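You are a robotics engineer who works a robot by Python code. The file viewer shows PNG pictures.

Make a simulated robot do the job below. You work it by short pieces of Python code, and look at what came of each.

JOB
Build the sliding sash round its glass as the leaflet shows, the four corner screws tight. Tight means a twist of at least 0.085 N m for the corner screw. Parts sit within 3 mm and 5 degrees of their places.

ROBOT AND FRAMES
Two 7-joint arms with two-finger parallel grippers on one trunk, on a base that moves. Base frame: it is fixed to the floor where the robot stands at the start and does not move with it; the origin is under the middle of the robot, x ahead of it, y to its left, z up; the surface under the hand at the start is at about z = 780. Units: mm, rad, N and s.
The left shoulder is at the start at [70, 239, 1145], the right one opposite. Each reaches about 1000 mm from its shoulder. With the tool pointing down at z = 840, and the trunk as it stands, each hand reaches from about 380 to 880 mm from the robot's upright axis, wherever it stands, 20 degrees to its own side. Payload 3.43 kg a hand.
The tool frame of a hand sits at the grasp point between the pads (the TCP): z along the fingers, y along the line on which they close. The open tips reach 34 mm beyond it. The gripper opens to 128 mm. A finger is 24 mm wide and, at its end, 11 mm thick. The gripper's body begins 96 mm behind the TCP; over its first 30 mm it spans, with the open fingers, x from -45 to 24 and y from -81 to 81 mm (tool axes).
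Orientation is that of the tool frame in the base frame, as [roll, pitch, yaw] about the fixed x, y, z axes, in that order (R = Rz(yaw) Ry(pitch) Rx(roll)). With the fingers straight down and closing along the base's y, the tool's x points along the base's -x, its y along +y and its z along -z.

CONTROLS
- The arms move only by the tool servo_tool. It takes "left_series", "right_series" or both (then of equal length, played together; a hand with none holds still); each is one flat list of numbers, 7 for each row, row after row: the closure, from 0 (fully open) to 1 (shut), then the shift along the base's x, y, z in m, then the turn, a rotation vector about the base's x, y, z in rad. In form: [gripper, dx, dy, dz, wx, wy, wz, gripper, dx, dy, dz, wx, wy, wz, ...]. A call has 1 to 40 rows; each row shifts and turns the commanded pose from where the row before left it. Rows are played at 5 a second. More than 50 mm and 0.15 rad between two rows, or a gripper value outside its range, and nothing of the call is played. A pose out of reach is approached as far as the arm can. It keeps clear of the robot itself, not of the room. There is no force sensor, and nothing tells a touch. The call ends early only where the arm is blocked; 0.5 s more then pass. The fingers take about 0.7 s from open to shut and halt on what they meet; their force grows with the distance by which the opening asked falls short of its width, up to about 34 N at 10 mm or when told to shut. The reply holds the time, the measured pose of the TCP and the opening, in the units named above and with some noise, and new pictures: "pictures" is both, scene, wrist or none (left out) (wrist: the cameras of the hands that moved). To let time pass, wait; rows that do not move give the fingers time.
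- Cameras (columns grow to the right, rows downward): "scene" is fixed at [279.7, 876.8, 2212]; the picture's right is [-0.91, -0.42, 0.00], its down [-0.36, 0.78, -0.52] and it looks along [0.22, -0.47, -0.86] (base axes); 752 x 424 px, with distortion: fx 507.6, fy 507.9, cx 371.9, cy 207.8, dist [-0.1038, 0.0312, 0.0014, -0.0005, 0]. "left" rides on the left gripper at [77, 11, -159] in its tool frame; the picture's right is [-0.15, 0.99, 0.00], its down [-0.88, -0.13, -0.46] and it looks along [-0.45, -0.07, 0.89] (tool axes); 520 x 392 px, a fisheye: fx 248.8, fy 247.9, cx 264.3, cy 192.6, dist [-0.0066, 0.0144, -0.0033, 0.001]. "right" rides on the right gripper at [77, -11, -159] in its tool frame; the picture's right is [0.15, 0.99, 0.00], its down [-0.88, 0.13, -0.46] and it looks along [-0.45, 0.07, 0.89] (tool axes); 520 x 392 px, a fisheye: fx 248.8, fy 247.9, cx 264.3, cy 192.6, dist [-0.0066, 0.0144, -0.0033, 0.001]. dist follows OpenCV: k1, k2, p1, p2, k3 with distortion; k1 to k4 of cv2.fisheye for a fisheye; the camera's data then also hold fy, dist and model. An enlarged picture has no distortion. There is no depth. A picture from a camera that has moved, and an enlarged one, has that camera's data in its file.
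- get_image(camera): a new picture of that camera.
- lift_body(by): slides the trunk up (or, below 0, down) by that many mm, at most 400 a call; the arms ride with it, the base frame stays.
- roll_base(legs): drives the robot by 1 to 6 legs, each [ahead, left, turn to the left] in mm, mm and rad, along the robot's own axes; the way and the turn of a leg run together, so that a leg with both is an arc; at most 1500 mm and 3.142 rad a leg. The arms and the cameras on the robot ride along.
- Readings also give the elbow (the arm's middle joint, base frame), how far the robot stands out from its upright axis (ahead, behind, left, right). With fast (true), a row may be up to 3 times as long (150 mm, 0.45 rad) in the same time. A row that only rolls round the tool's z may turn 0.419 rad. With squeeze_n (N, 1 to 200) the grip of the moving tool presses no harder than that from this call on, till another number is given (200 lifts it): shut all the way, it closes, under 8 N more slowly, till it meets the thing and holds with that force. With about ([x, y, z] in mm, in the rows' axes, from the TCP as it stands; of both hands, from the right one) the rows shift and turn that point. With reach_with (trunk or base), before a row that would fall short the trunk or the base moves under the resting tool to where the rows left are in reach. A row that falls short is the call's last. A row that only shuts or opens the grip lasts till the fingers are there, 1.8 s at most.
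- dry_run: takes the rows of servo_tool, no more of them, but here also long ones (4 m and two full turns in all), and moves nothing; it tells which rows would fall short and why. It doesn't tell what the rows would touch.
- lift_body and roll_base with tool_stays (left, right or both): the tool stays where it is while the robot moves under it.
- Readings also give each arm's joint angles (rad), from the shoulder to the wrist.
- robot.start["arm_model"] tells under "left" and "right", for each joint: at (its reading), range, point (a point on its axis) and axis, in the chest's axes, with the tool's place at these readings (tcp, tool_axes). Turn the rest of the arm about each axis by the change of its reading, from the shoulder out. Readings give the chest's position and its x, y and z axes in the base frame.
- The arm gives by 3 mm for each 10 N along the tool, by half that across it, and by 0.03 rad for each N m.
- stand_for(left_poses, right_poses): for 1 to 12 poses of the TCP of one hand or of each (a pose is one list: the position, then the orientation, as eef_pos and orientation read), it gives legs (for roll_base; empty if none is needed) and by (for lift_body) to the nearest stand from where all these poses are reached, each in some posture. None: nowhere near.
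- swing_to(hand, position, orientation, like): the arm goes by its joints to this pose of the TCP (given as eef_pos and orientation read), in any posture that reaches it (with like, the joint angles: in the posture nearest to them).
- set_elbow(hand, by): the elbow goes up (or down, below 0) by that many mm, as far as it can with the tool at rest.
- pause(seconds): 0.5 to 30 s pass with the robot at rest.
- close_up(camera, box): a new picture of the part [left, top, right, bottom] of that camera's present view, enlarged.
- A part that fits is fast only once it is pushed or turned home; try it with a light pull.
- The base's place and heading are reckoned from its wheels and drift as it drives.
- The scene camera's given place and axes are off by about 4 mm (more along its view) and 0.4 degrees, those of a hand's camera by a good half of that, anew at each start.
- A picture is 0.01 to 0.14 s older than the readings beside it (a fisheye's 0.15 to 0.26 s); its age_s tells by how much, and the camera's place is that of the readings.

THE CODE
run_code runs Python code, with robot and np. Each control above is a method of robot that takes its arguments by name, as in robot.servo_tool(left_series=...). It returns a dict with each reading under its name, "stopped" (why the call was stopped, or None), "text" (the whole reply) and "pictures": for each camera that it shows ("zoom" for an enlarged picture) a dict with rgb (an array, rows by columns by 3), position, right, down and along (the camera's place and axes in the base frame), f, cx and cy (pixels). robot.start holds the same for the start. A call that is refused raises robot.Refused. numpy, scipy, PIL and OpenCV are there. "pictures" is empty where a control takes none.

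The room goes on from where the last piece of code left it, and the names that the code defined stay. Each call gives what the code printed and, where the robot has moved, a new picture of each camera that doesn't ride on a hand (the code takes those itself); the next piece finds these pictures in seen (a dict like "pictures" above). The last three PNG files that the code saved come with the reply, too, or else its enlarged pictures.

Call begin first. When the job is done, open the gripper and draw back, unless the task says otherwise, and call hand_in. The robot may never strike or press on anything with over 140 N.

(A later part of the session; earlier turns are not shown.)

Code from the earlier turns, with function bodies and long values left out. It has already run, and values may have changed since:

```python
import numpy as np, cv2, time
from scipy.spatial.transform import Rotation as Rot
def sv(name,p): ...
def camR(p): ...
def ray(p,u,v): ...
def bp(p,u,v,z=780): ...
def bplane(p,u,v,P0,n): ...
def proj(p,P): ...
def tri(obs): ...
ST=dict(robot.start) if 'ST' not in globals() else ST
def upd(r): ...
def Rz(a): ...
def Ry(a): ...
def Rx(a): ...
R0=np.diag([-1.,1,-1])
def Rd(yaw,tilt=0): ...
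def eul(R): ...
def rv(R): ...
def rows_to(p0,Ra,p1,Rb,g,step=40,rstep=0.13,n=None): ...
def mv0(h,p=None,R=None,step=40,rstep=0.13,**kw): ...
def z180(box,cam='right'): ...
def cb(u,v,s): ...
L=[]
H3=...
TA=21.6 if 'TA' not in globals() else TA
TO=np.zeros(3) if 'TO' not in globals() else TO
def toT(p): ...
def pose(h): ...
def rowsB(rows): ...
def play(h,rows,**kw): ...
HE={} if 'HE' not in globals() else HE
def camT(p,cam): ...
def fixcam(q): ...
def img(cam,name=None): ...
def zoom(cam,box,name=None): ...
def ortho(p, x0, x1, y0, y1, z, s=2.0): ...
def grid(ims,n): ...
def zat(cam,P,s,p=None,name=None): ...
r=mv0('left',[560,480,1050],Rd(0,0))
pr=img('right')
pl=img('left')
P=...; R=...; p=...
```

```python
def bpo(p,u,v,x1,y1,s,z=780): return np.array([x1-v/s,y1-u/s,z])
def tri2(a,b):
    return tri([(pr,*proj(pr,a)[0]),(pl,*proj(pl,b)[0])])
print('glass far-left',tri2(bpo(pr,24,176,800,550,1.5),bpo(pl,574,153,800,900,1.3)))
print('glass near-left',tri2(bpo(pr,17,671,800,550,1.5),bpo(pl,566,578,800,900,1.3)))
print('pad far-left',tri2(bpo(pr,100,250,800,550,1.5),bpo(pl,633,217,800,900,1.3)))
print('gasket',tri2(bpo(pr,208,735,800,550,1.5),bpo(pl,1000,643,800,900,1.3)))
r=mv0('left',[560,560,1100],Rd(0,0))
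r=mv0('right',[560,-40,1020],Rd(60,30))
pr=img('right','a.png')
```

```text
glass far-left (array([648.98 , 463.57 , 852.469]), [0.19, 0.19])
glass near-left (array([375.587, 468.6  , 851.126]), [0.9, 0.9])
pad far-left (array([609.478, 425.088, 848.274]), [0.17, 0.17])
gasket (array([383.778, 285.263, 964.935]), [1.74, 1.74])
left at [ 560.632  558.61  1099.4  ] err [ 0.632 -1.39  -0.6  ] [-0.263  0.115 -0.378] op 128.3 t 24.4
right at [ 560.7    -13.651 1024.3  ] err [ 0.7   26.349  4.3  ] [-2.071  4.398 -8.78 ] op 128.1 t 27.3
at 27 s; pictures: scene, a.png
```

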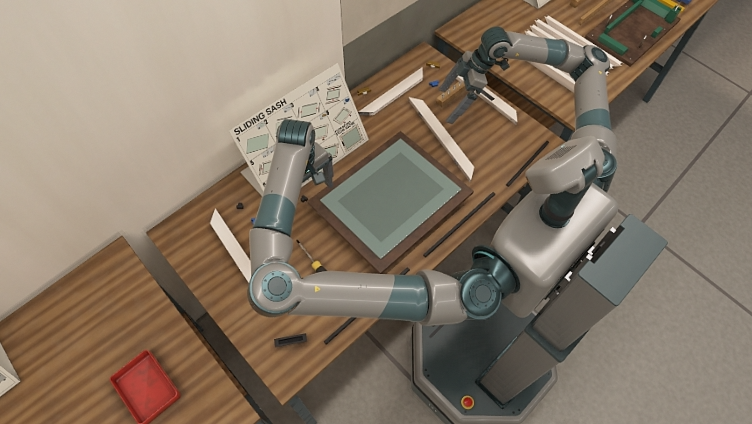

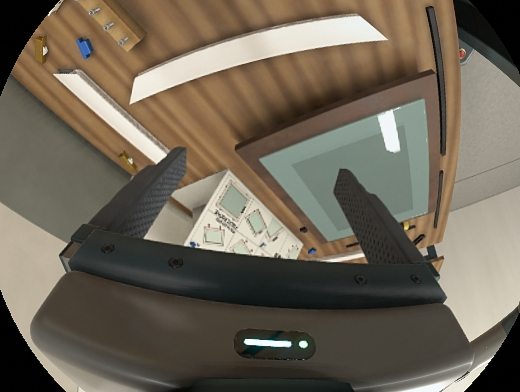

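```python
print(r['text'])
H4='''
AM=robot.start['arm_model']
def fk_chest(h,q):
    m=AM[h]; R=np.eye(3); t=np.zeros(3); pts=[]
    for i in range(7):
        a=np.array(m['axis'][i]); a=a/np.linalg.norm(a); c=np.array(m['point'][i])
        pts.append(R@c+t)
        Ri=Rot.from_rotvec(a*(q[i]-m['at'][i])).as_matrix()
        t=t+R@(c-Ri@c); R=R@Ri
    return R@np.array(m['tcp'])+t, R@np.array(m['tool_axes']).T, np.array(pts)
def chest(): return toT(ST['chest position']),Rz(TA)@np.array(ST['chest axes']).T
def fk(h,q,ch=None):
    c,C=ch or chest(); p,R,pts=fk_chest(h,q); return c+C@p,C@R,c+pts@C.T
def jq(h): return np.array(ST[h+'_joint angles'])
from scipy.optimize import least_squares
def ik(h,p,R,q0=None,ch=None,w=0.3,marg=0.03):
    q0=jq(h) if q0 is None else np.array(q0); rg=np.array(AM[h]['range']); ch=ch or chest()
    def f(q):
        a,B,_=fk(h,q,ch); return np.r_[a-p,200*rv(B@R.T),w*(q-q0)]
    s=least_squares(f,np.clip(q0,rg[:,0]+marg+1e-3,rg[:,1]-marg-1e-3),bounds=(rg[:,0]+marg,rg[:,1]-marg))
    return s.x,float(np.linalg.norm(s.fun[:6]))
'''
open('/workdir/h4.py','w').write(H4); exec(H4)
for h in('left','right'):
    print(fk(h,jq(h))[:2],pose(h)); print(fk(h,jq(h))[2])
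zoom('right',[230,50,450,190],'a.png')
zoom('right',[20,0,170,110],'b.png')
```

```text
t: 27.3
left_eef_pos: [727.3, 314.3, 1098.4]
left_orientation: [-3.141, -0.001, 2.759]
left_opening: 128.3
left_joint angles: [2.005, 0.925, -1.667, 1.843, -1.25, 1.742, -2.208]
left_elbow: [606.8, 628.5, 1273.2]
right_eef_pos: [516.3, -219.1, 1024.3]
right_orientation: [3.094, 0.45, -2.647]
right_opening: 128.1
right_joint angles: [1.395, 1.059, -1.082, 2.089, -1.497, 1.45, -3.009]
right_elbow: [150.3, -441.3, 1126.9]
right hand out of reach, approached as far as the arm can: row 8 (row 8: joint 7 at its end (1 is at the shoulder); short by 7.0 mm and 0.052 rad)
right joints allow a turn about the tool's z of: [5.934, 0.0]
trunk travel left (down, up): [-627.0, 313.0]
robot x, y, heading: [94.7, 230.5, -0.378]
stands out: [631.0, 299.0, 638.0, 681.0]
chest position: [98.4, 227.2, 1153.0]
chest axes: [[0.9276, -0.3735, -0.0038], [0.3735, 0.9276, 0.0002], [0.0034, -0.0016, 1.0]]
(array([ 554.653,  559.352, 1101.691]), array([[-1.   ,  0.005,  0.   ],
       [ 0.005,  1.   ,  0.   ],
       [ 0.   ,  0.   , -1.   ]])) (array([ 560.525,  559.966, 1098.4  ]), array([[-1.   ,  0.006, -0.001],
       [ 0.006,  1.   , -0.001],
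       [ 0.001, -0.001, -1.   ]]))
[[  73.897  410.084 1153.485]
 [  74.345  486.18  1153.501]
 [ 145.06   588.378 1186.173]
 [ 334.846  807.233 1270.324]
 [ 421.487  741.234 1298.823]
 [ 554.713  559.184 1337.699]
 [ 554.702  559.2   1282.697]]
(array([ 555.66 ,  -14.682, 1028.463]), array([[-0.577, -0.778,  0.247],
       [-0.689,  0.626,  0.364],
       [-0.438,  0.04 , -0.898]])) (array([ 560.7  ,  -13.651, 1024.3  ]), array([[-0.58 , -0.778,  0.243],
       [-0.689,  0.627,  0.363],
       [-0.435,  0.043, -0.899]]))
[[  72.003   83.498 1153.32 ]
 [  71.57     7.302 1153.303]
 [ 132.85  -105.054 1142.285]
 [ 303.464 -353.413 1127.216]
 [ 383.99  -284.637 1165.461]
 [ 497.353 -100.517 1240.438]
 [ 510.916  -80.513 1191.03 ]]
at 27 s; pictures: a.png, b.png
```

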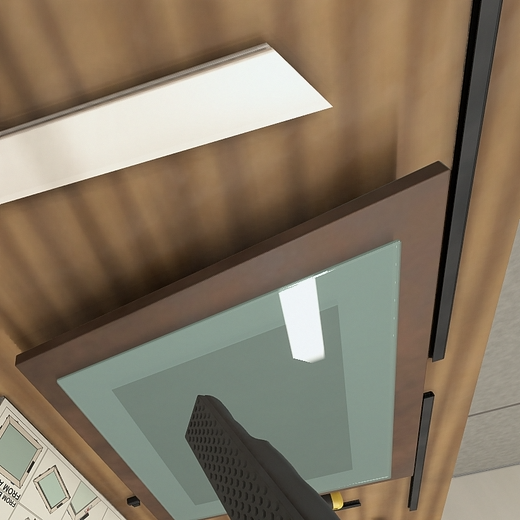

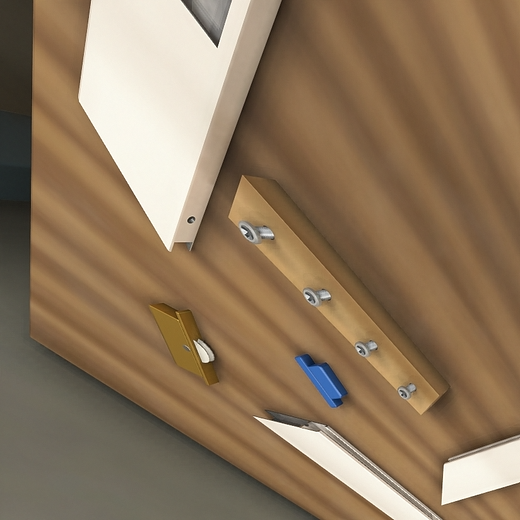

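```python
for yaw,tilt,p in[(60,75,[480,-40,895]),(75,75,[480,-40,895]),(45,75,[450,0,895]),(90,75,[480,-40,895])]:
    q,e=ik('right',np.array(p),Rd(yaw,tilt)); print(yaw,q,e,fk('right',q)[2][[3,5]])
```

```text
60 [ 1.442  1.473 -2.064  2.145 -2.832 -0.352 -2.367] 0.005846015550027093 [[ 136.933 -416.6   1128.734]
 [ 365.984 -237.392  956.102]]
75 [ 1.838  1.305 -2.536  1.967 -2.832 -0.684 -2.392] 8.78639463728984 [[ 202.131 -401.906 1161.661]
 [ 419.115 -258.406  945.537]]
45 [-0.369  1.192 -0.131  2.432 -2.356  0.221 -2.972] 0.0024293028251905517 [[  41.087 -388.912  990.007]
 [ 288.796 -161.172  956.105]]
90 [ 1.766  1.144 -2.536  1.771 -2.832 -1.002 -2.431] 27.02563207378821 [[ 265.059 -376.108 1164.504]
 [ 476.373 -266.165  924.413]]
at 27 s; pictures: none, as the robot has not moved
```

```python
def chk(h,p,R,q0=None):
    q,e=ik(h,np.array(p,float),R,q0); pts=fk(h,q)[2]; print(q,'err %.1f'%e,'elbow',pts[3].round(),'wrist',pts[5].round()); return q
for yaw,tilt,p in[(45,58,[450,-110,850]),(35,58,[480,-110,850]),(25,58,[500,-100,850]),(25,65,[520,-100,865])]:
    chk('right',p,Rd(yaw,tilt))
```

```text
[ 0.002  1.668 -0.706  2.262 -2.161 -0.034 -2.972] err 0.0 elbow [  94. -421. 1174.] wrist [ 308. -251.  975.]
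[ 1.932  1.591 -2.536  2.298 -2.832  0.209 -2.223] err 2.8 elbow [  88. -421. 1131.] wrist [ 318. -227.  978.]
[-0.299  0.932  0.122  2.366 -2.316  0.839 -2.972] err 0.0 elbow [  26. -339.  903.] wrist [ 319. -185.  975.]
[-0.291  0.938  0.098  2.325 -2.338  0.683 -2.972] err 0.0 elbow [  29. -340.  904.] wrist [ 326. -190.  965.]
at 27 s; pictures: none, as the robot has not moved
```

```python
chk('right',[620,-100,850],Rd(35,58))
r=mv0('right',[620,-100,950],Rd(35,58)); print(jq('right'))
r=mv0('right',[620,-100,855],Rd(35,58)); print(jq('right'))
pr=img('right','a.png'); print(pr['position'])
p=zoom('right',[370,90,520,240]); sv('b.png',p['rgb'][::-1,::-1].copy())
```

```text
[ 0.751  1.284 -1.1    1.987 -2.063  0.358 -2.954] err 0.0 elbow [ 182. -396. 1054.] wrist [ 456. -215.  975.]
right at [617.963 -99.607 950.7  ] err [-2.037  0.393  0.7  ] [0.047 0.123 0.158] op 128.1 t 30.5
[ 1.726  1.372 -1.967  2.094 -1.948  0.347 -2.82 ]
right at [621.198 -98.542 854.4  ] err [ 1.198  1.458 -0.6  ] [ 0.065  0.205 -0.375] op 128.1 t 31.6
[ 1.398  1.321 -1.841  2.019 -2.374  0.222 -2.517]
[ 481.713 -206.684  875.6  ]
at 32 s; pictures: scene, a.png, b.png
```

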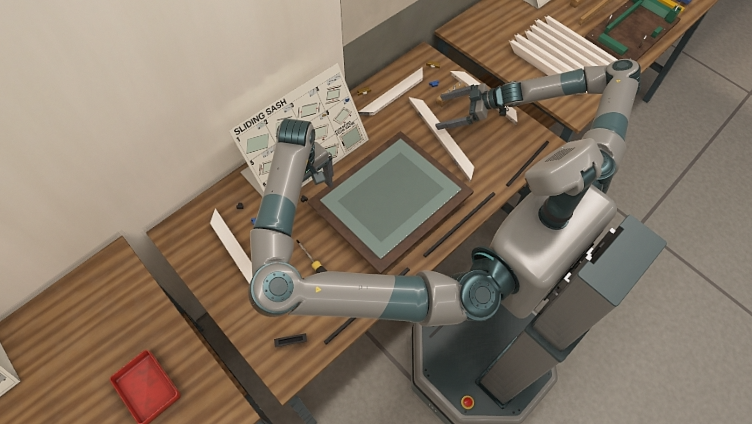

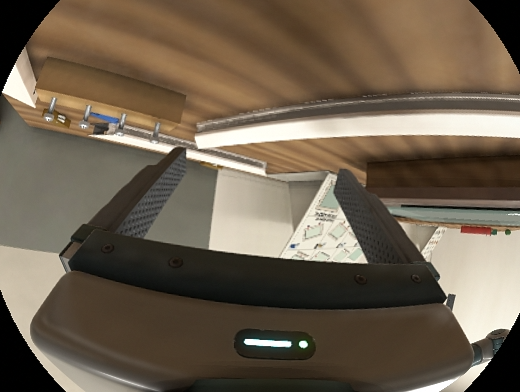

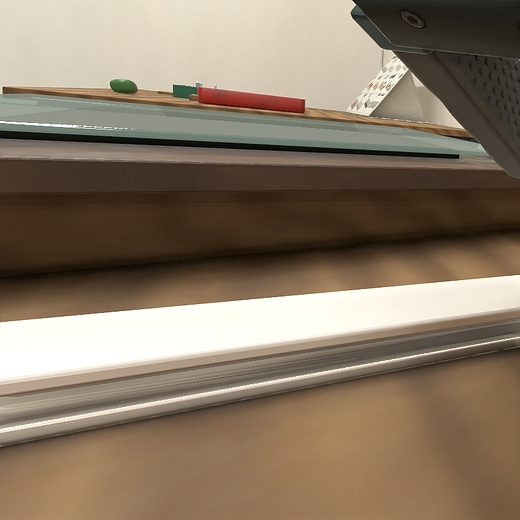

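```python
sv('a.png',grid([z180([185,105,255,175]),z180([35,75,135,145])],2))
sv('b.png',grid([z180([360,170,430,240]),z180([455,175,520,240])],2))
sv('c.png',grid([z180([215,130,285,200]),z180([0,50,70,120])],2))
```

```text
at 32 s; pictures: a.png, b.png, c.png
```

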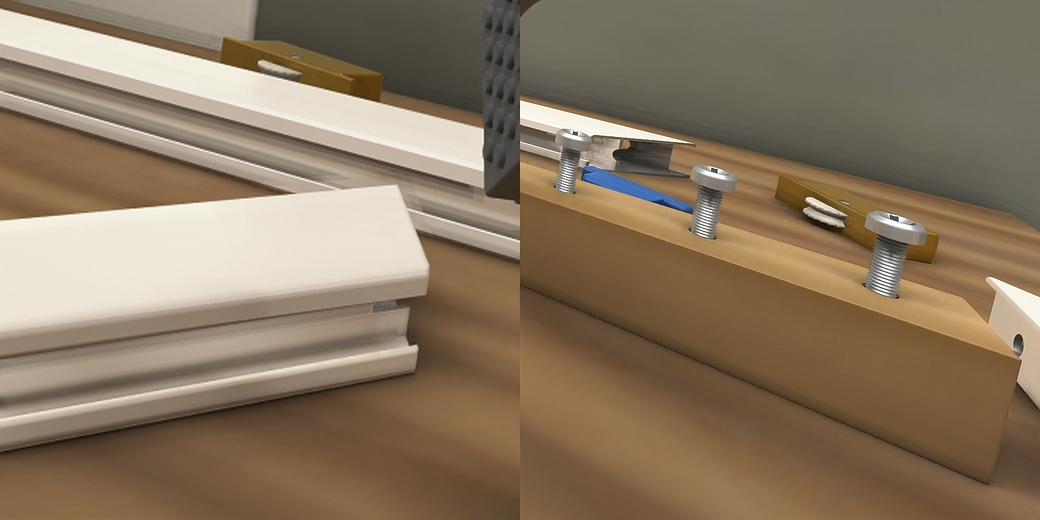

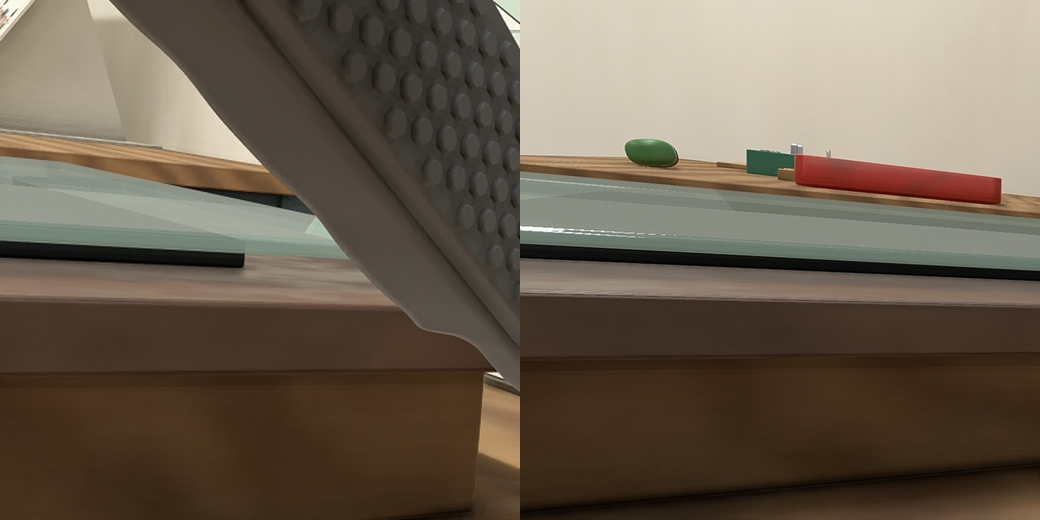

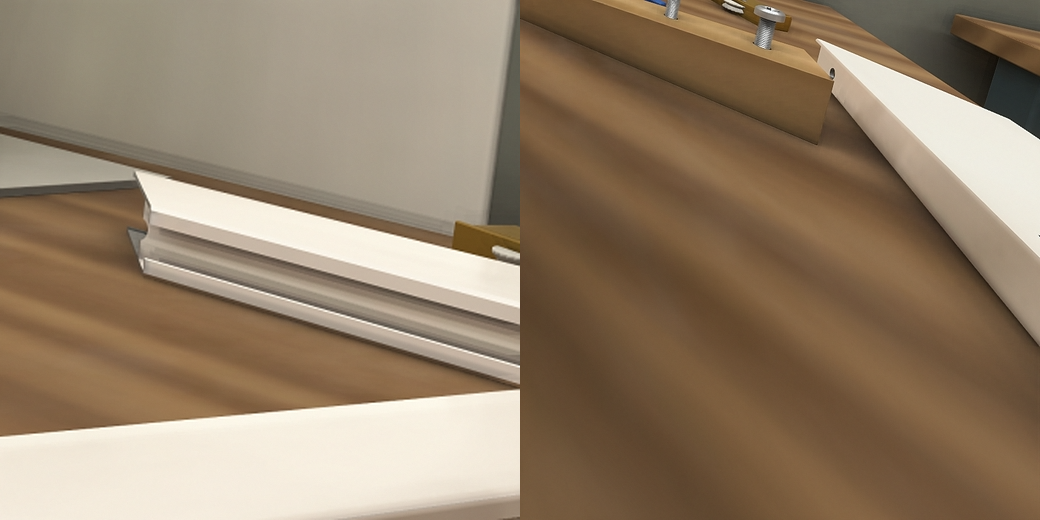

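```python
r=mv0('right',[620,-100,980],Rd(35,58))
r=mv0('right',[480,-30,1000],Rd(0,0)); print(jq('right'))
S0=camT(robot.start['pictures']['scene'],'scene')
for n,(u,v) in dict(g1a=(508,185),g1b=(547,141),g2a=(425,256),g2b=(494,194),g3a=(325,344),g3b=(409,269),g4a=(269,253),g4b=(324,308),driver=(331,286),tip=(297,241),handle=(291,341),railA=(215,209),railB=(280,308),blue=(257,221),blk=(240,206),blk2=(304,199),screws=(449,94),blue2=(433,84),rol1=(364,92),rol2=(433,61),rail2a=(410,98),rail2b=(472,179),st1a=(358,112),st1b=(423,68),st2a=(451,72),st2b=(517,123),leafL=(275,208),leafR=(368,140)).items(): print(n,bp(S0,u,v,788).round())
pr=img('right','a.png')
```

```text
right at [ 618.756 -101.337  982.2  ] err [-1.244 -1.337  2.2  ] [-0.148 -0.084 -0.001] op 128.1 t 32.9
right at [481.131 -28.914 998.9  ] err [ 1.131  1.086 -1.1  ] [-0.263 -0.287  0.022] op 128.1 t 35.8
[ 2.007  0.963 -1.845  2.194 -1.328  1.504 -1.96 ]
g1a [308. -69. 788.]
g1b [ 329. -325.  788.]
g2a [320. 329. 788.]
g2b [317.  -6. 788.]
g3a [324. 735. 788.]
g3b [323. 396. 788.]
g4a [661. 675. 788.]
g4b [407. 667. 788.]
driver [445. 606. 788.]
tip [634. 584. 788.]
handle [397. 800. 788.]
railA [913. 707. 788.]
railB [496. 761. 788.]
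blue [780. 633. 788.]
blk [865. 640. 788.]
blk2 [739. 468. 788.]
screws [ 726. -235.  788.]
blue2 [ 803. -229.  788.]
rol1 [956.  -5. 788.]
rol2 [ 891. -324.  788.]
rail2a [ 813. -111.  788.]
rail2b [408.   2. 788.]
st1a [897.  80. 788.]
st1b [ 891. -265.  788.]
st2a [ 800. -330.  788.]
st2b [ 457. -312.  788.]
leafL [778. 560. 788.]
leafR [774. 144. 788.]
at 36 s; pictures: scene, a.png
```

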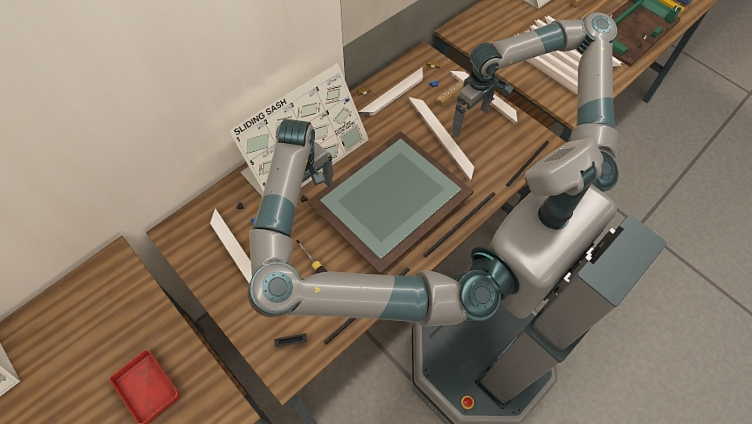

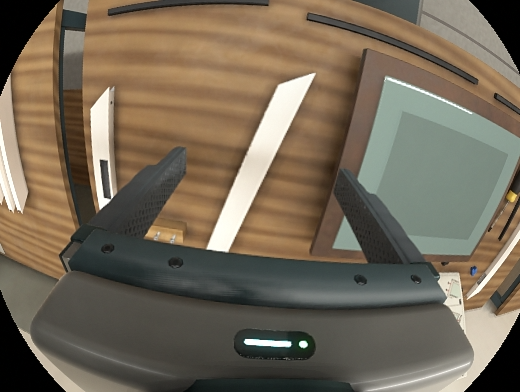

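```python
r=upd(robot.roll_base(legs=[[-100,0,0]])); print(r['text'])
r=mv0('right',[400,-30,900],Rd(0,0)); print(jq('right'))
pr=img('right','a.png')
a=zat('right',[317,-6,785],30,pr); b=zat('right',[308,-69,785],30,pr)
sv('b.png',grid([a,b],2))
```

```text
t: 37.7
left_eef_pos: [634.5, 351.2, 1099.2]
left_orientation: [-3.141, 0.0, 2.762]
left_opening: 128.3
left_joint angles: [2.012, 0.92, -1.658, 1.831, -1.243, 1.754, -2.21]
left_elbow: [518.5, 663.0, 1267.3]
right_eef_pos: [344.9, -168.9, 998.2]
right_orientation: [-3.136, 0.003, 2.766]
right_opening: 128.1
right_joint angles: [2.005, 0.965, -1.845, 2.192, -1.33, 1.504, -1.962]
right_elbow: [86.0, -385.8, 1250.8]
trunk travel left (down, up): [-626.0, 314.0]
robot x, y, heading: [2.3, 267.1, -0.382]
stands out: [611.0, 299.0, 637.0, 649.0]
chest position: [6.9, 264.4, 1144.8]
chest axes: [[0.9284, -0.3716, -0.0043], [0.3716, 0.9284, 0.0], [0.004, -0.0016, 1.0]]
right at [399.984 -28.239 902.2  ] err [-0.016  1.761  2.2  ] [0.034 0.    0.08 ] op 128.1 t 38.8
[ 1.829  0.948 -1.918  2.169 -1.529  1.372 -1.955]
at 39 s; pictures: scene, a.png, b.png
```

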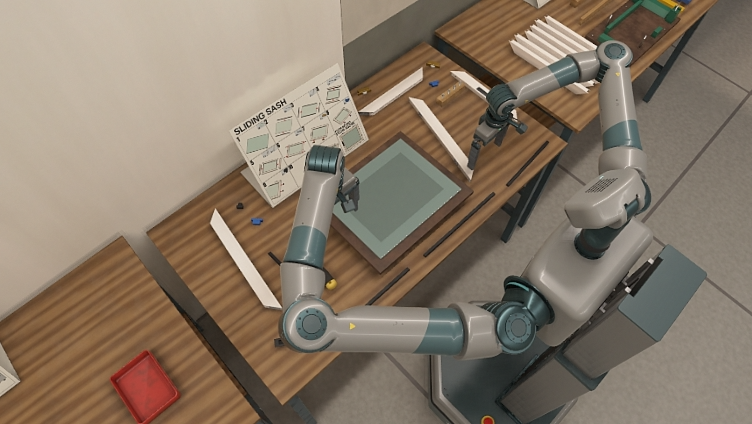

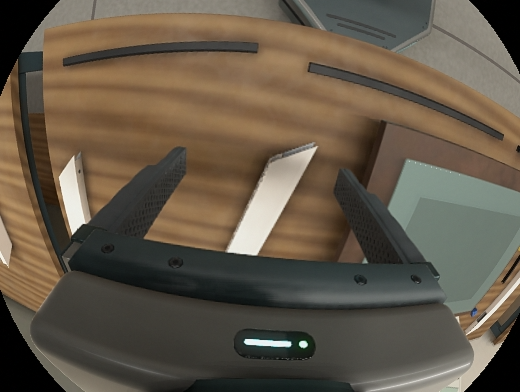

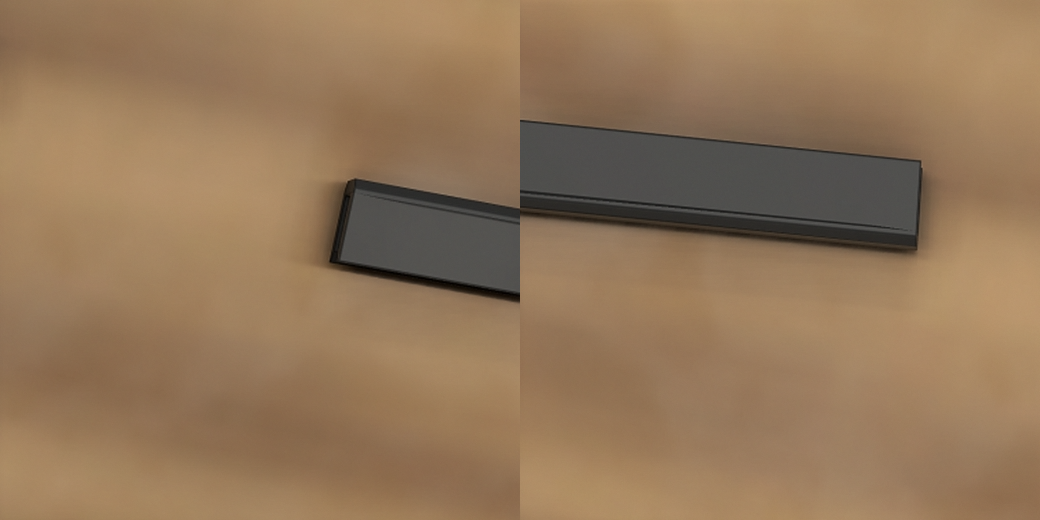

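```python
def bright(p,g=0.5):
    a=p['rgb'] if isinstance(p,dict) else p
    return (255*(a/255.)**g).astype(np.uint8)
r=mv0('right',[400,-190,860],Rd(20,20)); print(jq('right'))
pr=img('right','a.png')
a=zat('right',[317,-6,785],22,pr)
r=mv0('right',[420,-60,900],Rd(0,20))
r=mv0('right',[420,20,900],Rd(-40,25)); print(jq('right'))
pr=img('right')
b=zat('right',[308,-69,785],22,pr)
sv('b.png',bright(grid([a,b],2)))
```

```text
right at [ 399.191 -190.312  857.8  ] err [-0.809 -0.312 -2.2  ] [ 0.068 -0.093 -0.141] op 128.1 t 41.0
[ 1.733  1.456 -1.948  2.187 -1.834  1.059 -2.702]
right at [418.958 -60.951 900.6  ] err [-1.042 -0.951  0.6  ] [-0.14   0.061 -0.085] op 128.1 t 42.6
right at [420.809  21.844 901.2  ] err [0.809 1.844 1.2  ] [-0.158 -0.142  0.589] op 128.1 t 44.6
[ 1.759  0.695 -1.868  2.321 -1.915  1.642 -0.82 ]
at 45 s; pictures: scene, a.png, b.png
```

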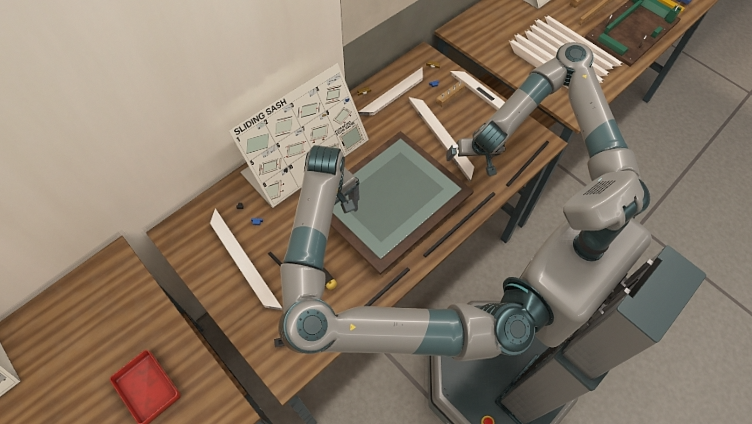

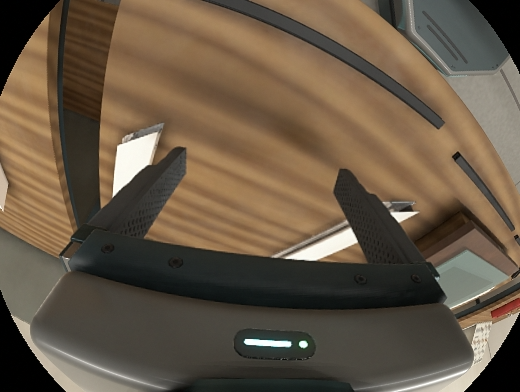

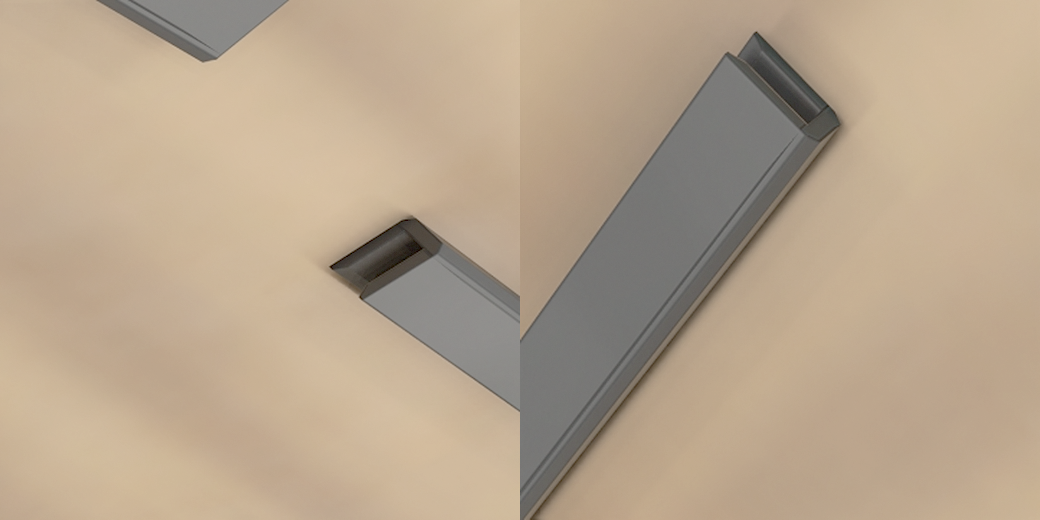

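```python
r=mv0('left',[480,620,1100],Rd(0,0))
r=mv0('right',[420,20,1000],Rd(0,0))
r=mv0('right',[600,280,1080],Rd(0,0))
t0=time.time(); pr=img('right','a.png'); print(time.time()-t0)
sv('b.png',ortho(pr,320,720,30,530,852,2))
```

```text
left at [ 478.691  618.878 1099.9  ] err [-1.309 -1.122 -0.1  ] [-0.263  0.058 -0.149] op 128.3 t 45.6
right at [421.511  20.616 999.8  ] err [ 1.511  0.616 -0.2  ] [ 0.034 -0.    -0.092] op 128.1 t 47.6
right at [ 599.576  279.872 1078.7  ] err [-0.424 -0.128 -1.3  ] [-0.091  0.115 -0.378] op 128.1 t 49.9
1.3474321365356445
at 50 s; pictures: scene, a.png, b.png
```

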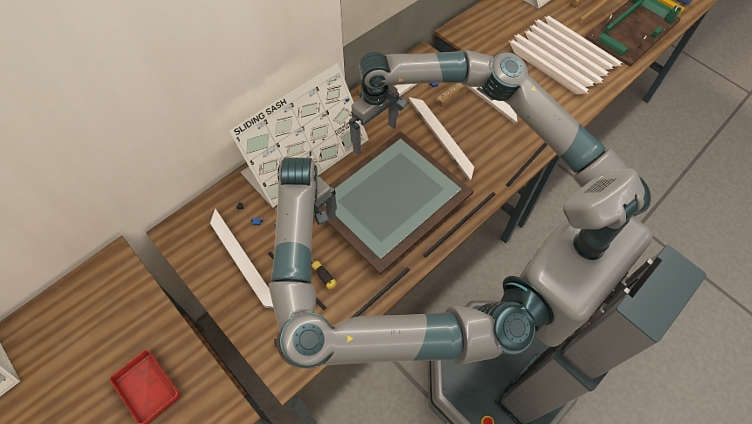

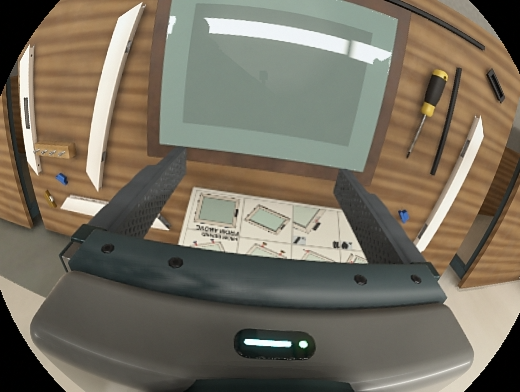

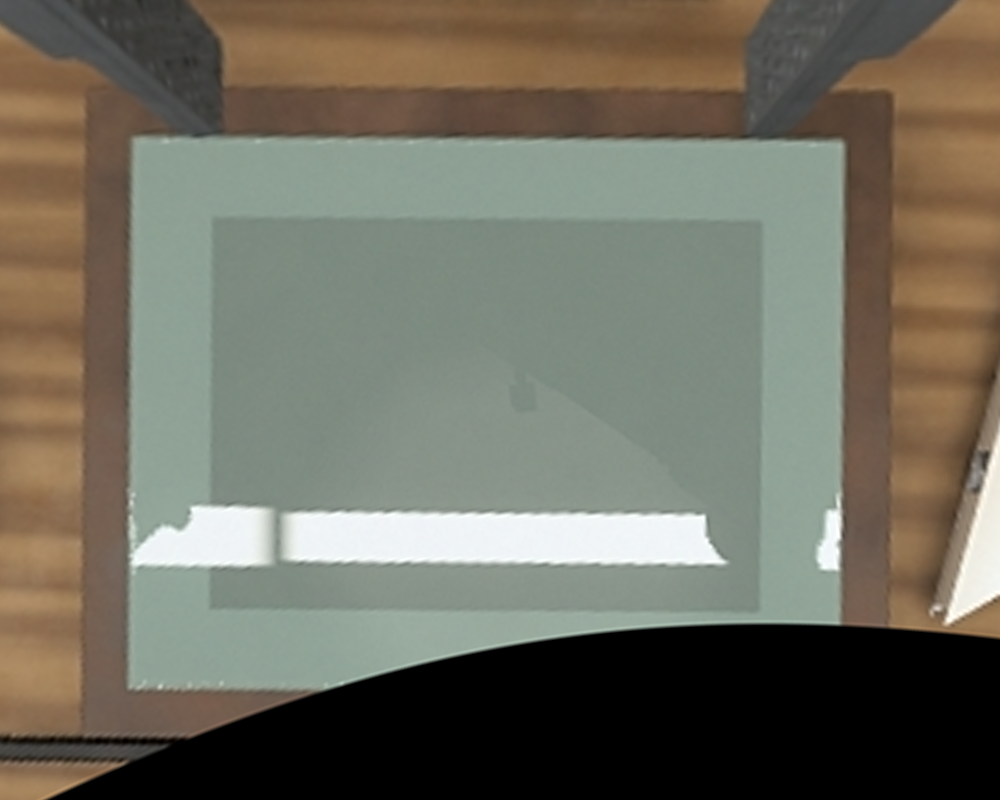

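```python
CAMOFF={'left':np.array([77,11,-159.]),'right':np.array([77,-11,-159.])}
def rect(c,yaw,lx,ly,z):
    Q=Rz(yaw); return np.array([Q@np.array([sx*lx/2,sy*ly/2,0])+np.array([c[0],c[1],z]) for sx,sy in[(1,1),(1,-1),(-1,-1),(-1,1)]])
GC=rect((513,286.5),-0.3,276,356,852)
def mask_ok(cam,u,v):
    if cam=='left': u=520-u+8
    if not(15<u<505 and 12<v<230): return False
    if np.hypot(u-264,v-192)>255: return False
    if v>135 and not(200<u<325): return False
    return True
CAL={'left':[],'right':[]}
def calview(h,c,yaw,tilt,roll=0):
    R=Rz(yaw)@Rx(roll)@Ry(-tilt)@R0; p=np.array(c,float)-R@CAMOFF[h]
    mv0(h,p,R); upd(robot.pause(seconds=0.5))
    im=img(h); zs=[]
    for k,C in enumerate(GC):
        C2=C+(GC.mean(0)-C)*0.12
        if mask_ok(h,*proj(im,C)[0]): zs.append((k,zat(h,C2,50,im)))
    P,Rr=pose(h); print('  corners',[k for k,z in zs],Rr.T@(im['position']-P),jq(h))
    CAL[h].append((im,zs))
for a in [((490,280,1250),0,10),((450,200,1150),20,25),((520,200,1200),-40,5),((510,300,1200),-90,10),((510,400,1130),-90,30),((560,280,1200),-135,5),((560,250,1220),-180,5)]:
    calview('right',*a)
sv('a.png',grid([z for k,z in CAL['right'][0][1]],2))
```

```text
right at [ 593.931  290.328 1106.6  ] err [ 0.491 -0.672 -0.186] [0.033 0.202 0.086] op 128.1 t 51.6
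  corners [1] [  76.165   -9.002 -160.71 ] [ 1.951  0.087 -1.656  1.208 -1.354  1.58  -2.035]
right at [ 574.1    258.923 1039.8  ] err [-0.859  1.735  1.361] [-0.142 -0.154  0.104] op 128.1 t 53.5
  corners [1, 3] [  75.662  -10.606 -158.371] [ 1.881  0.325 -1.7    1.71  -1.672  1.281 -2.065]
right at [ 597.799  149.353 1048.2  ] err [ 1.352 -0.86  -0.116] [ 0.063 -0.332 -0.233] op 128.1 t 56.5
  corners [0, 1] [  78.131  -11.274 -159.726] [ 1.899  0.342 -1.74   1.375 -1.351  1.583 -1.438]
right at [ 518.859  196.611 1057.7  ] err [-2.141  0.052  0.914] [-0.026  0.372 -0.341] op 128.1 t 58.9
  corners [] [  78.587  -11.839 -159.236] [ 2.     0.241 -1.819  1.506 -1.208  1.632 -0.377]
right at [ 521.94   254.296 1029.8  ] err [ 0.94   0.48  -1.002] [ 0.034 -0.278  0.171] op 128.1 t 61.2
  corners [] [  78.331  -11.684 -160.198] [ 1.991 -0.091 -1.979  1.262 -1.218  1.798 -0.38 ]
right at [ 504.113  206.691 1048.8  ] err [ 0.373 -1.492  0.484] [-0.013  0.046  0.147] op 128.1 t 64.2
  corners [1, 2, 3] [  77.747  -12.661 -157.934] [ 2.058  0.257 -1.92   1.545 -1.061  1.471  0.365]
right at [ 469.726  239.754 1067.4  ] err [ 0.291  0.754 -0.916] [ 0.034  0.099 -0.29 ] op 128.1 t 66.6
  corners [1] [  76.229  -12.879 -159.595] [ 2.166  0.218 -2.     1.6   -0.897  1.351  1.155]
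at 67 s; pictures: scene, a.png
```

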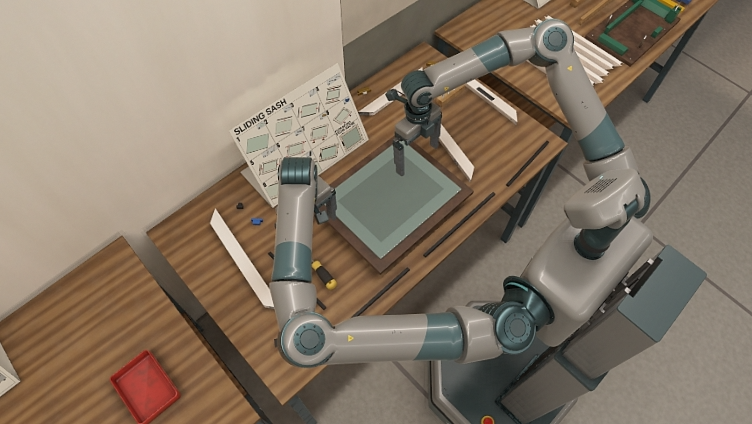

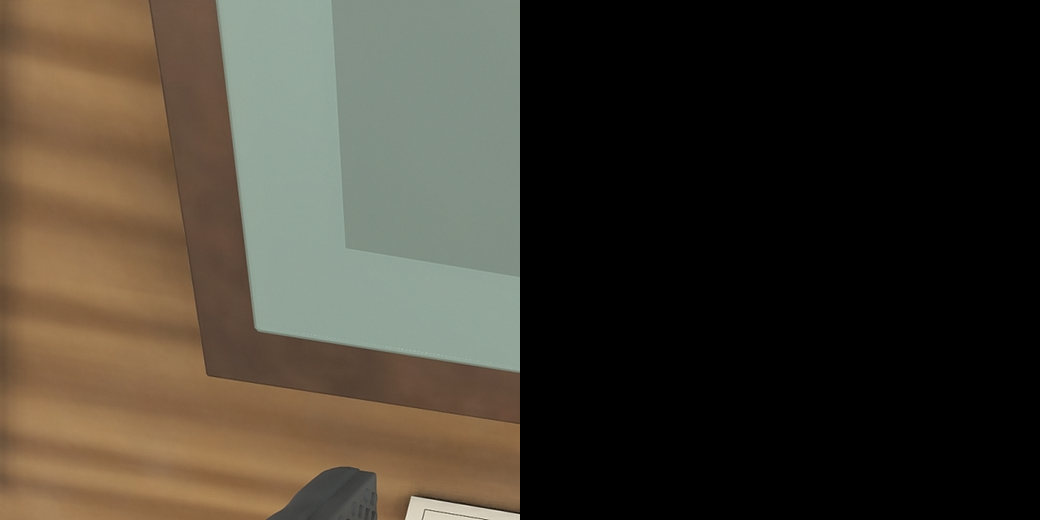

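```python
H5='''
from scipy.ndimage import map_coordinates, gaussian_filter1d
def edge_pts(p,A,B,n=20,search=6,w=(1,1,1),out=None,pol=0,thr=4,ok=None,t0=0.03,t1=0.97,sig=1.0,avg=2):
    # points on the picture's edge nearest the 3D segment AB; normal points toward 3D direction out; pol>0: brighter on the out side
    A=np.array(A,float);B=np.array(B,float); g=p['rgb'].astype(float)@np.array(w,float)/np.abs(w).sum()
    Hh,W=g.shape; res=[]
    for t in np.linspace(t0,t1,n):
        X=A+(B-A)*t
        if (X-p['position'])@p['along']<20: continue
        e=(B-A)/np.linalg.norm(B-A); uv=proj(p,[X,X+e]); d=uv[1]-uv[0]; d/=np.linalg.norm(d); nn=np.array([-d[1],d[0]])
        if out is not None and (proj(p,X+np.array(out))[0]-uv[0])@nn<0: nn=-nn
        u=uv[0]; m=search+4
        if not(4<u[0]<W-5 and 4<u[1]<Hh-5): continue
        if ok is not None and not ok(*u): continue
        s=np.arange(-m,m+.01,.25); pr=np.zeros(len(s))
        for k in range(-avg,avg+1):
            q=u+s[:,None]*nn+k*d; pr+=map_coordinates(g,[q[:,1],q[:,0]],order=1,mode='nearest')/(2*avg+1)
        gr=gaussian_filter1d(pr,4*sig,order=1)*4
        gr=gr*pol if pol else np.abs(gr)
        gr[np.abs(s)>search]=0; i=int(np.argmax(gr))
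        if gr[i]<thr or abs(s[i])>search-.3: continue
        den=gr[i-1]-2*gr[i]+gr[i+1]; o=0.5*(gr[i-1]-gr[i+1])/den if den<0 else 0
        res.append(u+(s[i]+o*.25)*nn)
    return np.array(res).reshape(-1,2)
def rays(p,uv): return np.array([ray(p,*q) for q in uv]).reshape(-1,3)
def lres(o,D,A,B):
    # signed distance between rays and the line AB
    e=(B-A)/np.linalg.norm(B-A); N=np.cross(D,e); N/=np.linalg.norm(N,axis=1)[:,None]; return N@(A-o)
def draw(p,segs=(),pts=(),k=1,g=1):
    a=p['rgb'] if g==1 else (255*(p['rgb']/255.)**g).astype(np.uint8)
    a=cv2.resize(a,None,fx=k,fy=k,interpolation=cv2.INTER_CUBIC) if k!=1 else a.copy()
    for sg in segs:
        A,B=np.array(sg[0],float),np.array(sg[1],float); col=sg[2] if len(sg)>2 else (255,0,0)
        X=A+np.linspace(0,1,30)[:,None]*(B-A); X=X[(X-p['position'])@p['along']>10]
        if len(X)<2: continue
        uv=np.clip((proj(p,X)+.5)*k-.5,-5000,5000); cv2.polylines(a,[np.round(uv*16).astype(np.int32)],False,col,1,cv2.LINE_AA,4)
    for u in pts: cv2.circle(a,tuple(int(x) for x in np.round(((np.array(u)+.5)*k-.5)*16)),24,(0,255,255),-1,cv2.LINE_AA,4)
    return a
def loop(C,col=(255,0,0)): return [(C[i],C[(i+1)%len(C)],col) for i in range(len(C))]
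'''
open('/workdir/h5.py','w').write(H5); exec(H5)
def rectedges(p,C,w,pol,search,ok=None,n=40,thr=4):
    E=[]
    for i in range(4):
        A,B=C[i],C[(i+1)%4]; out=(A+B)/2-C.mean(0); out/=np.linalg.norm(out)
        E.append(edge_pts(p,A,B,n=n,search=search,w=w,out=out,pol=pol,ok=ok,thr=thr))
    return E
PC=rect((513,286.5),-0.3,196,276,848)
ims=[]
for im,zs in CAL['right']:
    ok=lambda u,v:mask_ok('right',u,v)
    E=rectedges(im,GC,(0,1,1),-1,5,ok); E2=rectedges(im,PC,(0,1,1),1,4,ok,thr=2)
    ims.append(draw(im,loop(GC),np.vstack(E+E2)))
sv('a.png',grid(ims[:6],3))
```

```text
at 67 s; pictures: a.png
```

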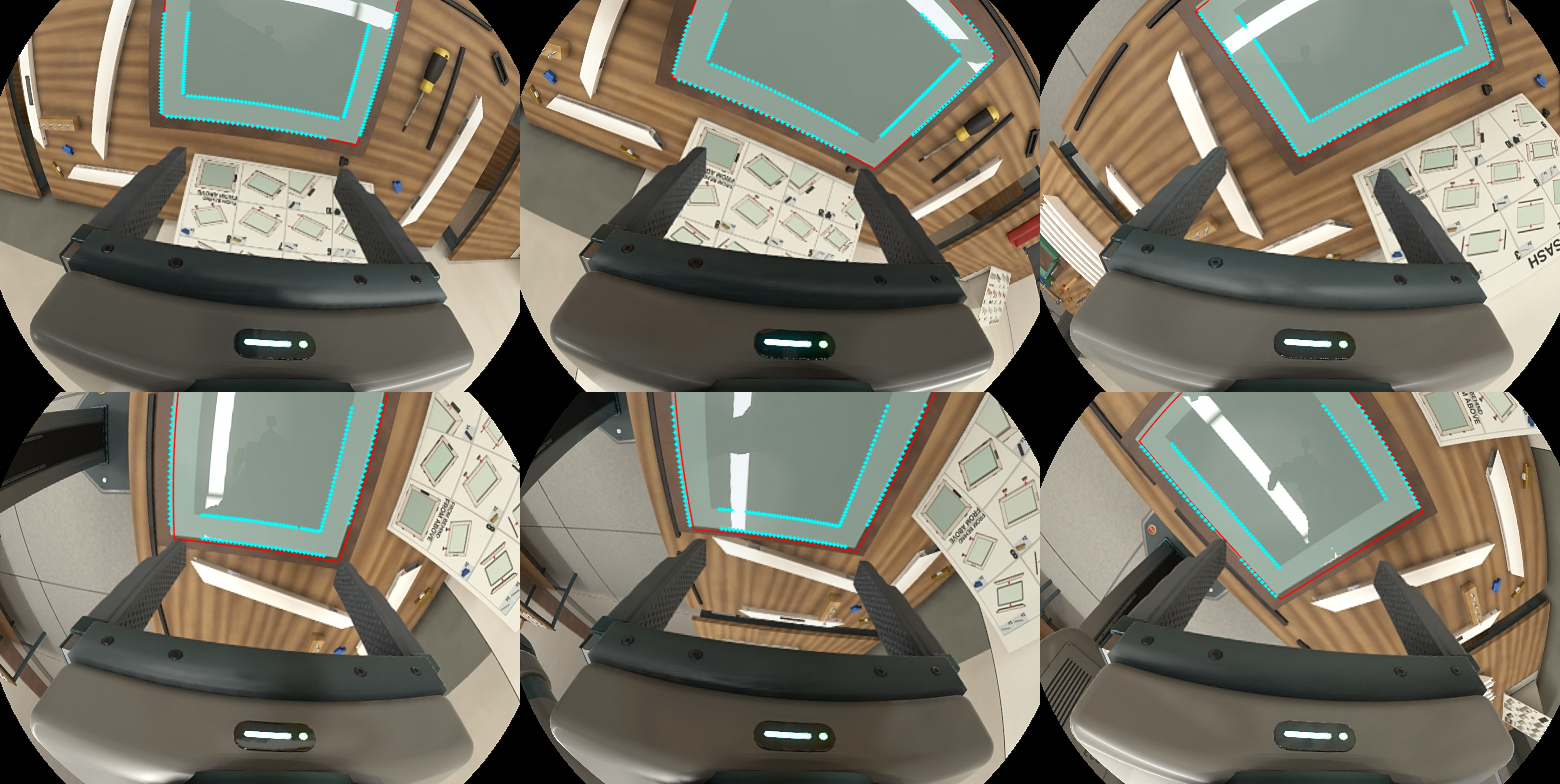

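```python
def lookR(c,T,yaw,ahead=0):
    z=np.array(T,float)-np.array(c,float); z/=np.linalg.norm(z)
    x=-np.array([np.cos(np.radians(yaw)),np.sin(np.radians(yaw)),0]); x-=z*(x@z); x/=np.linalg.norm(x)
    return np.c_[x,np.cross(z,x),z]@Ry(ahead)
def calview2(h,c,yaw,T=(513,286,852),ahead=2):
    R=lookR(c,T,yaw,ahead); p=np.array(c,float)-R@CAMOFF[h]
    q,e=ik(h,p,R)
    mv0(h,p,R); upd(robot.pause(seconds=0.5))
    im=img(h); P,Rr=pose(h); print('  ',round(e,1),Rr.T@(im['position']-P),jq(h))
    CAL[h].append((im,[]))
for a in [((520,280,1300),-180),((560,200,1250),-160),((500,250,1350),-130),((500,300,1350),-90),((400,200,1300),-90),((450,280,1300),-45),((500,280,1300),0),((330,280,1180),0),((380,100,1220),15),((500,50,1200),0),((420,200,1300),30)]:
    calview2('right',*a)
mv0('right',[450,-50,1100],Rd(0))
for a in [((500,290,1300),0),((330,290,1180),0),((380,470,1220),-15),((500,520,1200),0),((420,370,1300),-30),((450,290,1300),45),((400,370,1300),90),((500,270,1350),90),((500,320,1350),130),((560,370,1250),160),((520,290,1300),180),((500,400,1150),140),((450,400,1150),60)]:
    calview2('left',*a)
mv0('left',[450,600,1100],Rd(0))
sv('a.png',grid([cv2.resize(im['rgb'],None,fx=.5,fy=.5) for im,_ in CAL['right'][7:]+CAL['left']],6))
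```

```text
right at [ 445.301  269.663 1139.2  ] err [-0.779 -1.487 -0.212] [ 0.354 -0.328 -0.207] op 128.1 t 68.3
   0.0 [  78.323  -12.878 -159.619] [ 2.302  0.187 -1.941  1.628 -0.873  1.351  1.232]
right at [ 479.607  197.956 1093.1  ] err [ 1.327 -0.927  0.108] [-0.019 -0.316  0.21 ] op 128.1 t 70.4
   0.0 [  76.896  -15.276 -159.249] [ 2.105  0.438 -1.868  1.67  -0.93   1.312  0.752]
right at [ 465.098  201.461 1183.2  ] err [-1.649  1.352 -0.258] [-0.302  0.253  0.067] op 128.1 t 73.3
   0.0 [  78.971  -12.692 -159.936] [ 2.217  0.386 -1.749  1.634 -0.986  1.513  0.332]
right at [ 516.417  225.867 1191.3  ] err [1.258 1.782 0.479] [ 0.068  0.029 -0.285] op 128.1 t 76.1
   0.0 [  78.345  -12.501 -160.651] [ 2.121  0.241 -1.665  1.356 -1.079  1.7   -0.443]
right at [ 450.595  159.043 1135.8  ] err [-2.12  -0.328 -0.183] [ 0.23  -0.196  0.174] op 128.1 t 77.8
   0.0 [  78.246  -12.141 -160.009] [ 2.114  0.62  -1.651  1.984 -1.267  1.34  -0.229]
right at [ 530.484  238.965 1147.6  ] err [ 0.448 -0.134  0.088] [ 0.199 -0.122 -0.063] op 128.1 t 80.3
   0.0 [  77.234   -8.934 -159.627] [ 2.037  0.264 -1.627  1.459 -1.225  1.602 -1.154]
right at [ 577.241  291.464 1140.8  ] err [ 1.18 -1.67  0.09] [ 0.241  0.063 -0.098] op 128.1 t 82.8
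   0.0 [  76.944   -8.798 -159.609] [ 1.939  0.035 -1.557  1.021 -1.255  1.768 -2.117]
right at [ 469.916  293.606 1073.3  ] err [-1.163  0.663 -0.586] [ 0.155 -0.01   0.181] op 128.1 t 84.7
   0.0 [  74.209  -10.439 -159.585] [ 2.012  0.206 -1.67   1.927 -1.642  1.459 -1.414]
right at [ 493.079  184.576 1114.8  ] err [ 0.376 -1.234  0.94 ] [-0.139 -0.199 -0.332] op 128.1 t 86.6
   0.0 [  74.828   -9.393 -158.276] [ 1.871  0.656 -1.473  1.953 -1.428  1.237 -1.976]
right at [ 577.266  150.688 1074.5  ] err [0.902 2.17  0.174] [-0.249  0.21   0.354] op 128.1 t 88.5
   0.0 [  77.912  -10.557 -159.017] [ 1.7    0.614 -1.436  1.475 -1.101  1.332 -2.279]
right at [ 506.982  272.789 1165.   ] err [-0.019  0.032  0.898] [-0.079 -0.031  0.084] op 128.1 t 91.5
   0.0 [  75.514  -10.695 -157.029] [ 2.     0.281 -1.499  1.562 -1.283  1.546 -2.339]
right at [ 449.934  -50.086 1098.8  ] err [-0.066 -0.086 -1.2  ] [ 0.148 -0.287 -0.206] op 128.1 t 94.3
left at [ 576.729  277.817 1140.5  ] err [ 0.668  0.24  -0.153] [-0.095  0.063 -0.031] op 128.3 t 97.5
   0.0 [  78.376   12.193 -161.066] [ 1.974  0.211 -1.627  1.189 -1.204  1.735 -2.142]
left at [ 470.122  278.415 1074.1  ] err [-0.961  0.711  0.286] [-0.298 -0.236  0.083] op 128.3 t 99.6
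   0.0 [  75.476   11.492 -160.899] [ 2.047  0.391 -1.716  2.065 -1.646  1.429 -1.447]
left at [ 494.934  384.713 1114.2  ] err [2.16  0.062 0.636] [ 0.334  0.023 -0.313] op 128.3 t 101.4
   0.0 [  75.787    9.71  -158.878] [ 1.93   0.826 -1.548  1.97  -1.335  1.222 -2.143]
left at [ 576.116  420.62  1071.5  ] err [-0.26  -1.363 -2.444] [-0.036  0.158  0.377] op 128.3 t 103.5
   0.0 [  76.372   10.49  -161.582] [ 1.761  0.75  -1.545  1.48  -1.011  1.332 -2.407]
left at [ 506.459  298.287 1163.9  ] err [-0.559  0.463  0.097] [ 0.089  0.098 -0.039] op 128.3 t 105.7
   0.0 [  75.431    9.157 -159.68 ] [ 2.035  0.447 -1.557  1.663 -1.243  1.529 -2.405]
left at [ 529.676  331.463 1148.4  ] err [-0.346 -0.138  0.705] [ 0.237 -0.158 -0.046] op 128.3 t 108.9
   0.0 [  76.902   11.194 -160.269] [ 2.136  0.414 -1.777  1.566 -1.155  1.527 -1.244]
left at [ 453.935  411.932 1135.3  ] err [ 1.262  0.584 -0.85 ] [0.14  0.333 0.048] op 128.3 t 111.4
   0.0 [  77.236   10.948 -161.303] [ 2.26   0.771 -1.854  2.012 -1.189  1.274 -0.405]
left at [ 515.507  347.149 1190.8  ] err [ 0.356  0.594 -0.326] [-0.241  0.315  0.105] op 128.3 t 113.1
   0.0 [  78.434   11.32  -159.651] [ 2.232  0.389 -1.848  1.464 -0.99   1.618 -0.56 ]
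left at [ 465.543  370.388 1184.2  ] err [-1.209 -0.171  0.541] [0.029 0.217 0.052] op 128.3 t 115.4
   0.0 [  76.955   12.024 -159.492] [ 2.36   0.517 -1.965  1.707 -0.899  1.433  0.173]
left at [ 478.99   371.195 1093.5  ] err [ 0.715 -0.702  0.498] [ 0.207 -0.058  0.269] op 128.3 t 117.5
   0.0 [  75.686   13.302 -160.385] [ 2.251  0.545 -2.096  1.723 -0.82   1.251  0.576]
left at [ 446.372  299.556 1138.9  ] err [ 0.292 -0.011 -0.553] [ 0.077 -0.156  0.106] op 128.3 t 119.4
   0.0 [  76.152   12.68  -160.411] [ 2.445  0.286 -2.154  1.742 -0.775  1.25   1.077]
left at [457.129 390.825 978.   ] err [-0.412 -0.29  -0.392] [0.173 0.254 0.023] op 128.3 t 121.9
   0.0 [  76.886   12.453 -161.717] [ 2.126  0.74  -2.171  2.032 -1.148  0.85   0.393]
left at [528.665 397.853 992.4  ] err [-0.971  1.732  0.432] [ 0.053  0.135 -0.369] op 128.3 t 125.3
   0.0 [  77.83    10.996 -160.175] [ 1.955  0.761 -1.937  1.866 -1.279  0.974 -1.126]
left at [ 451.533  600.274 1101.4  ] err [1.533 0.274 1.4  ] [-0.091 -0.     0.023] op 128.3 t 128.7
at 129 s; pictures: scene, a.png
```

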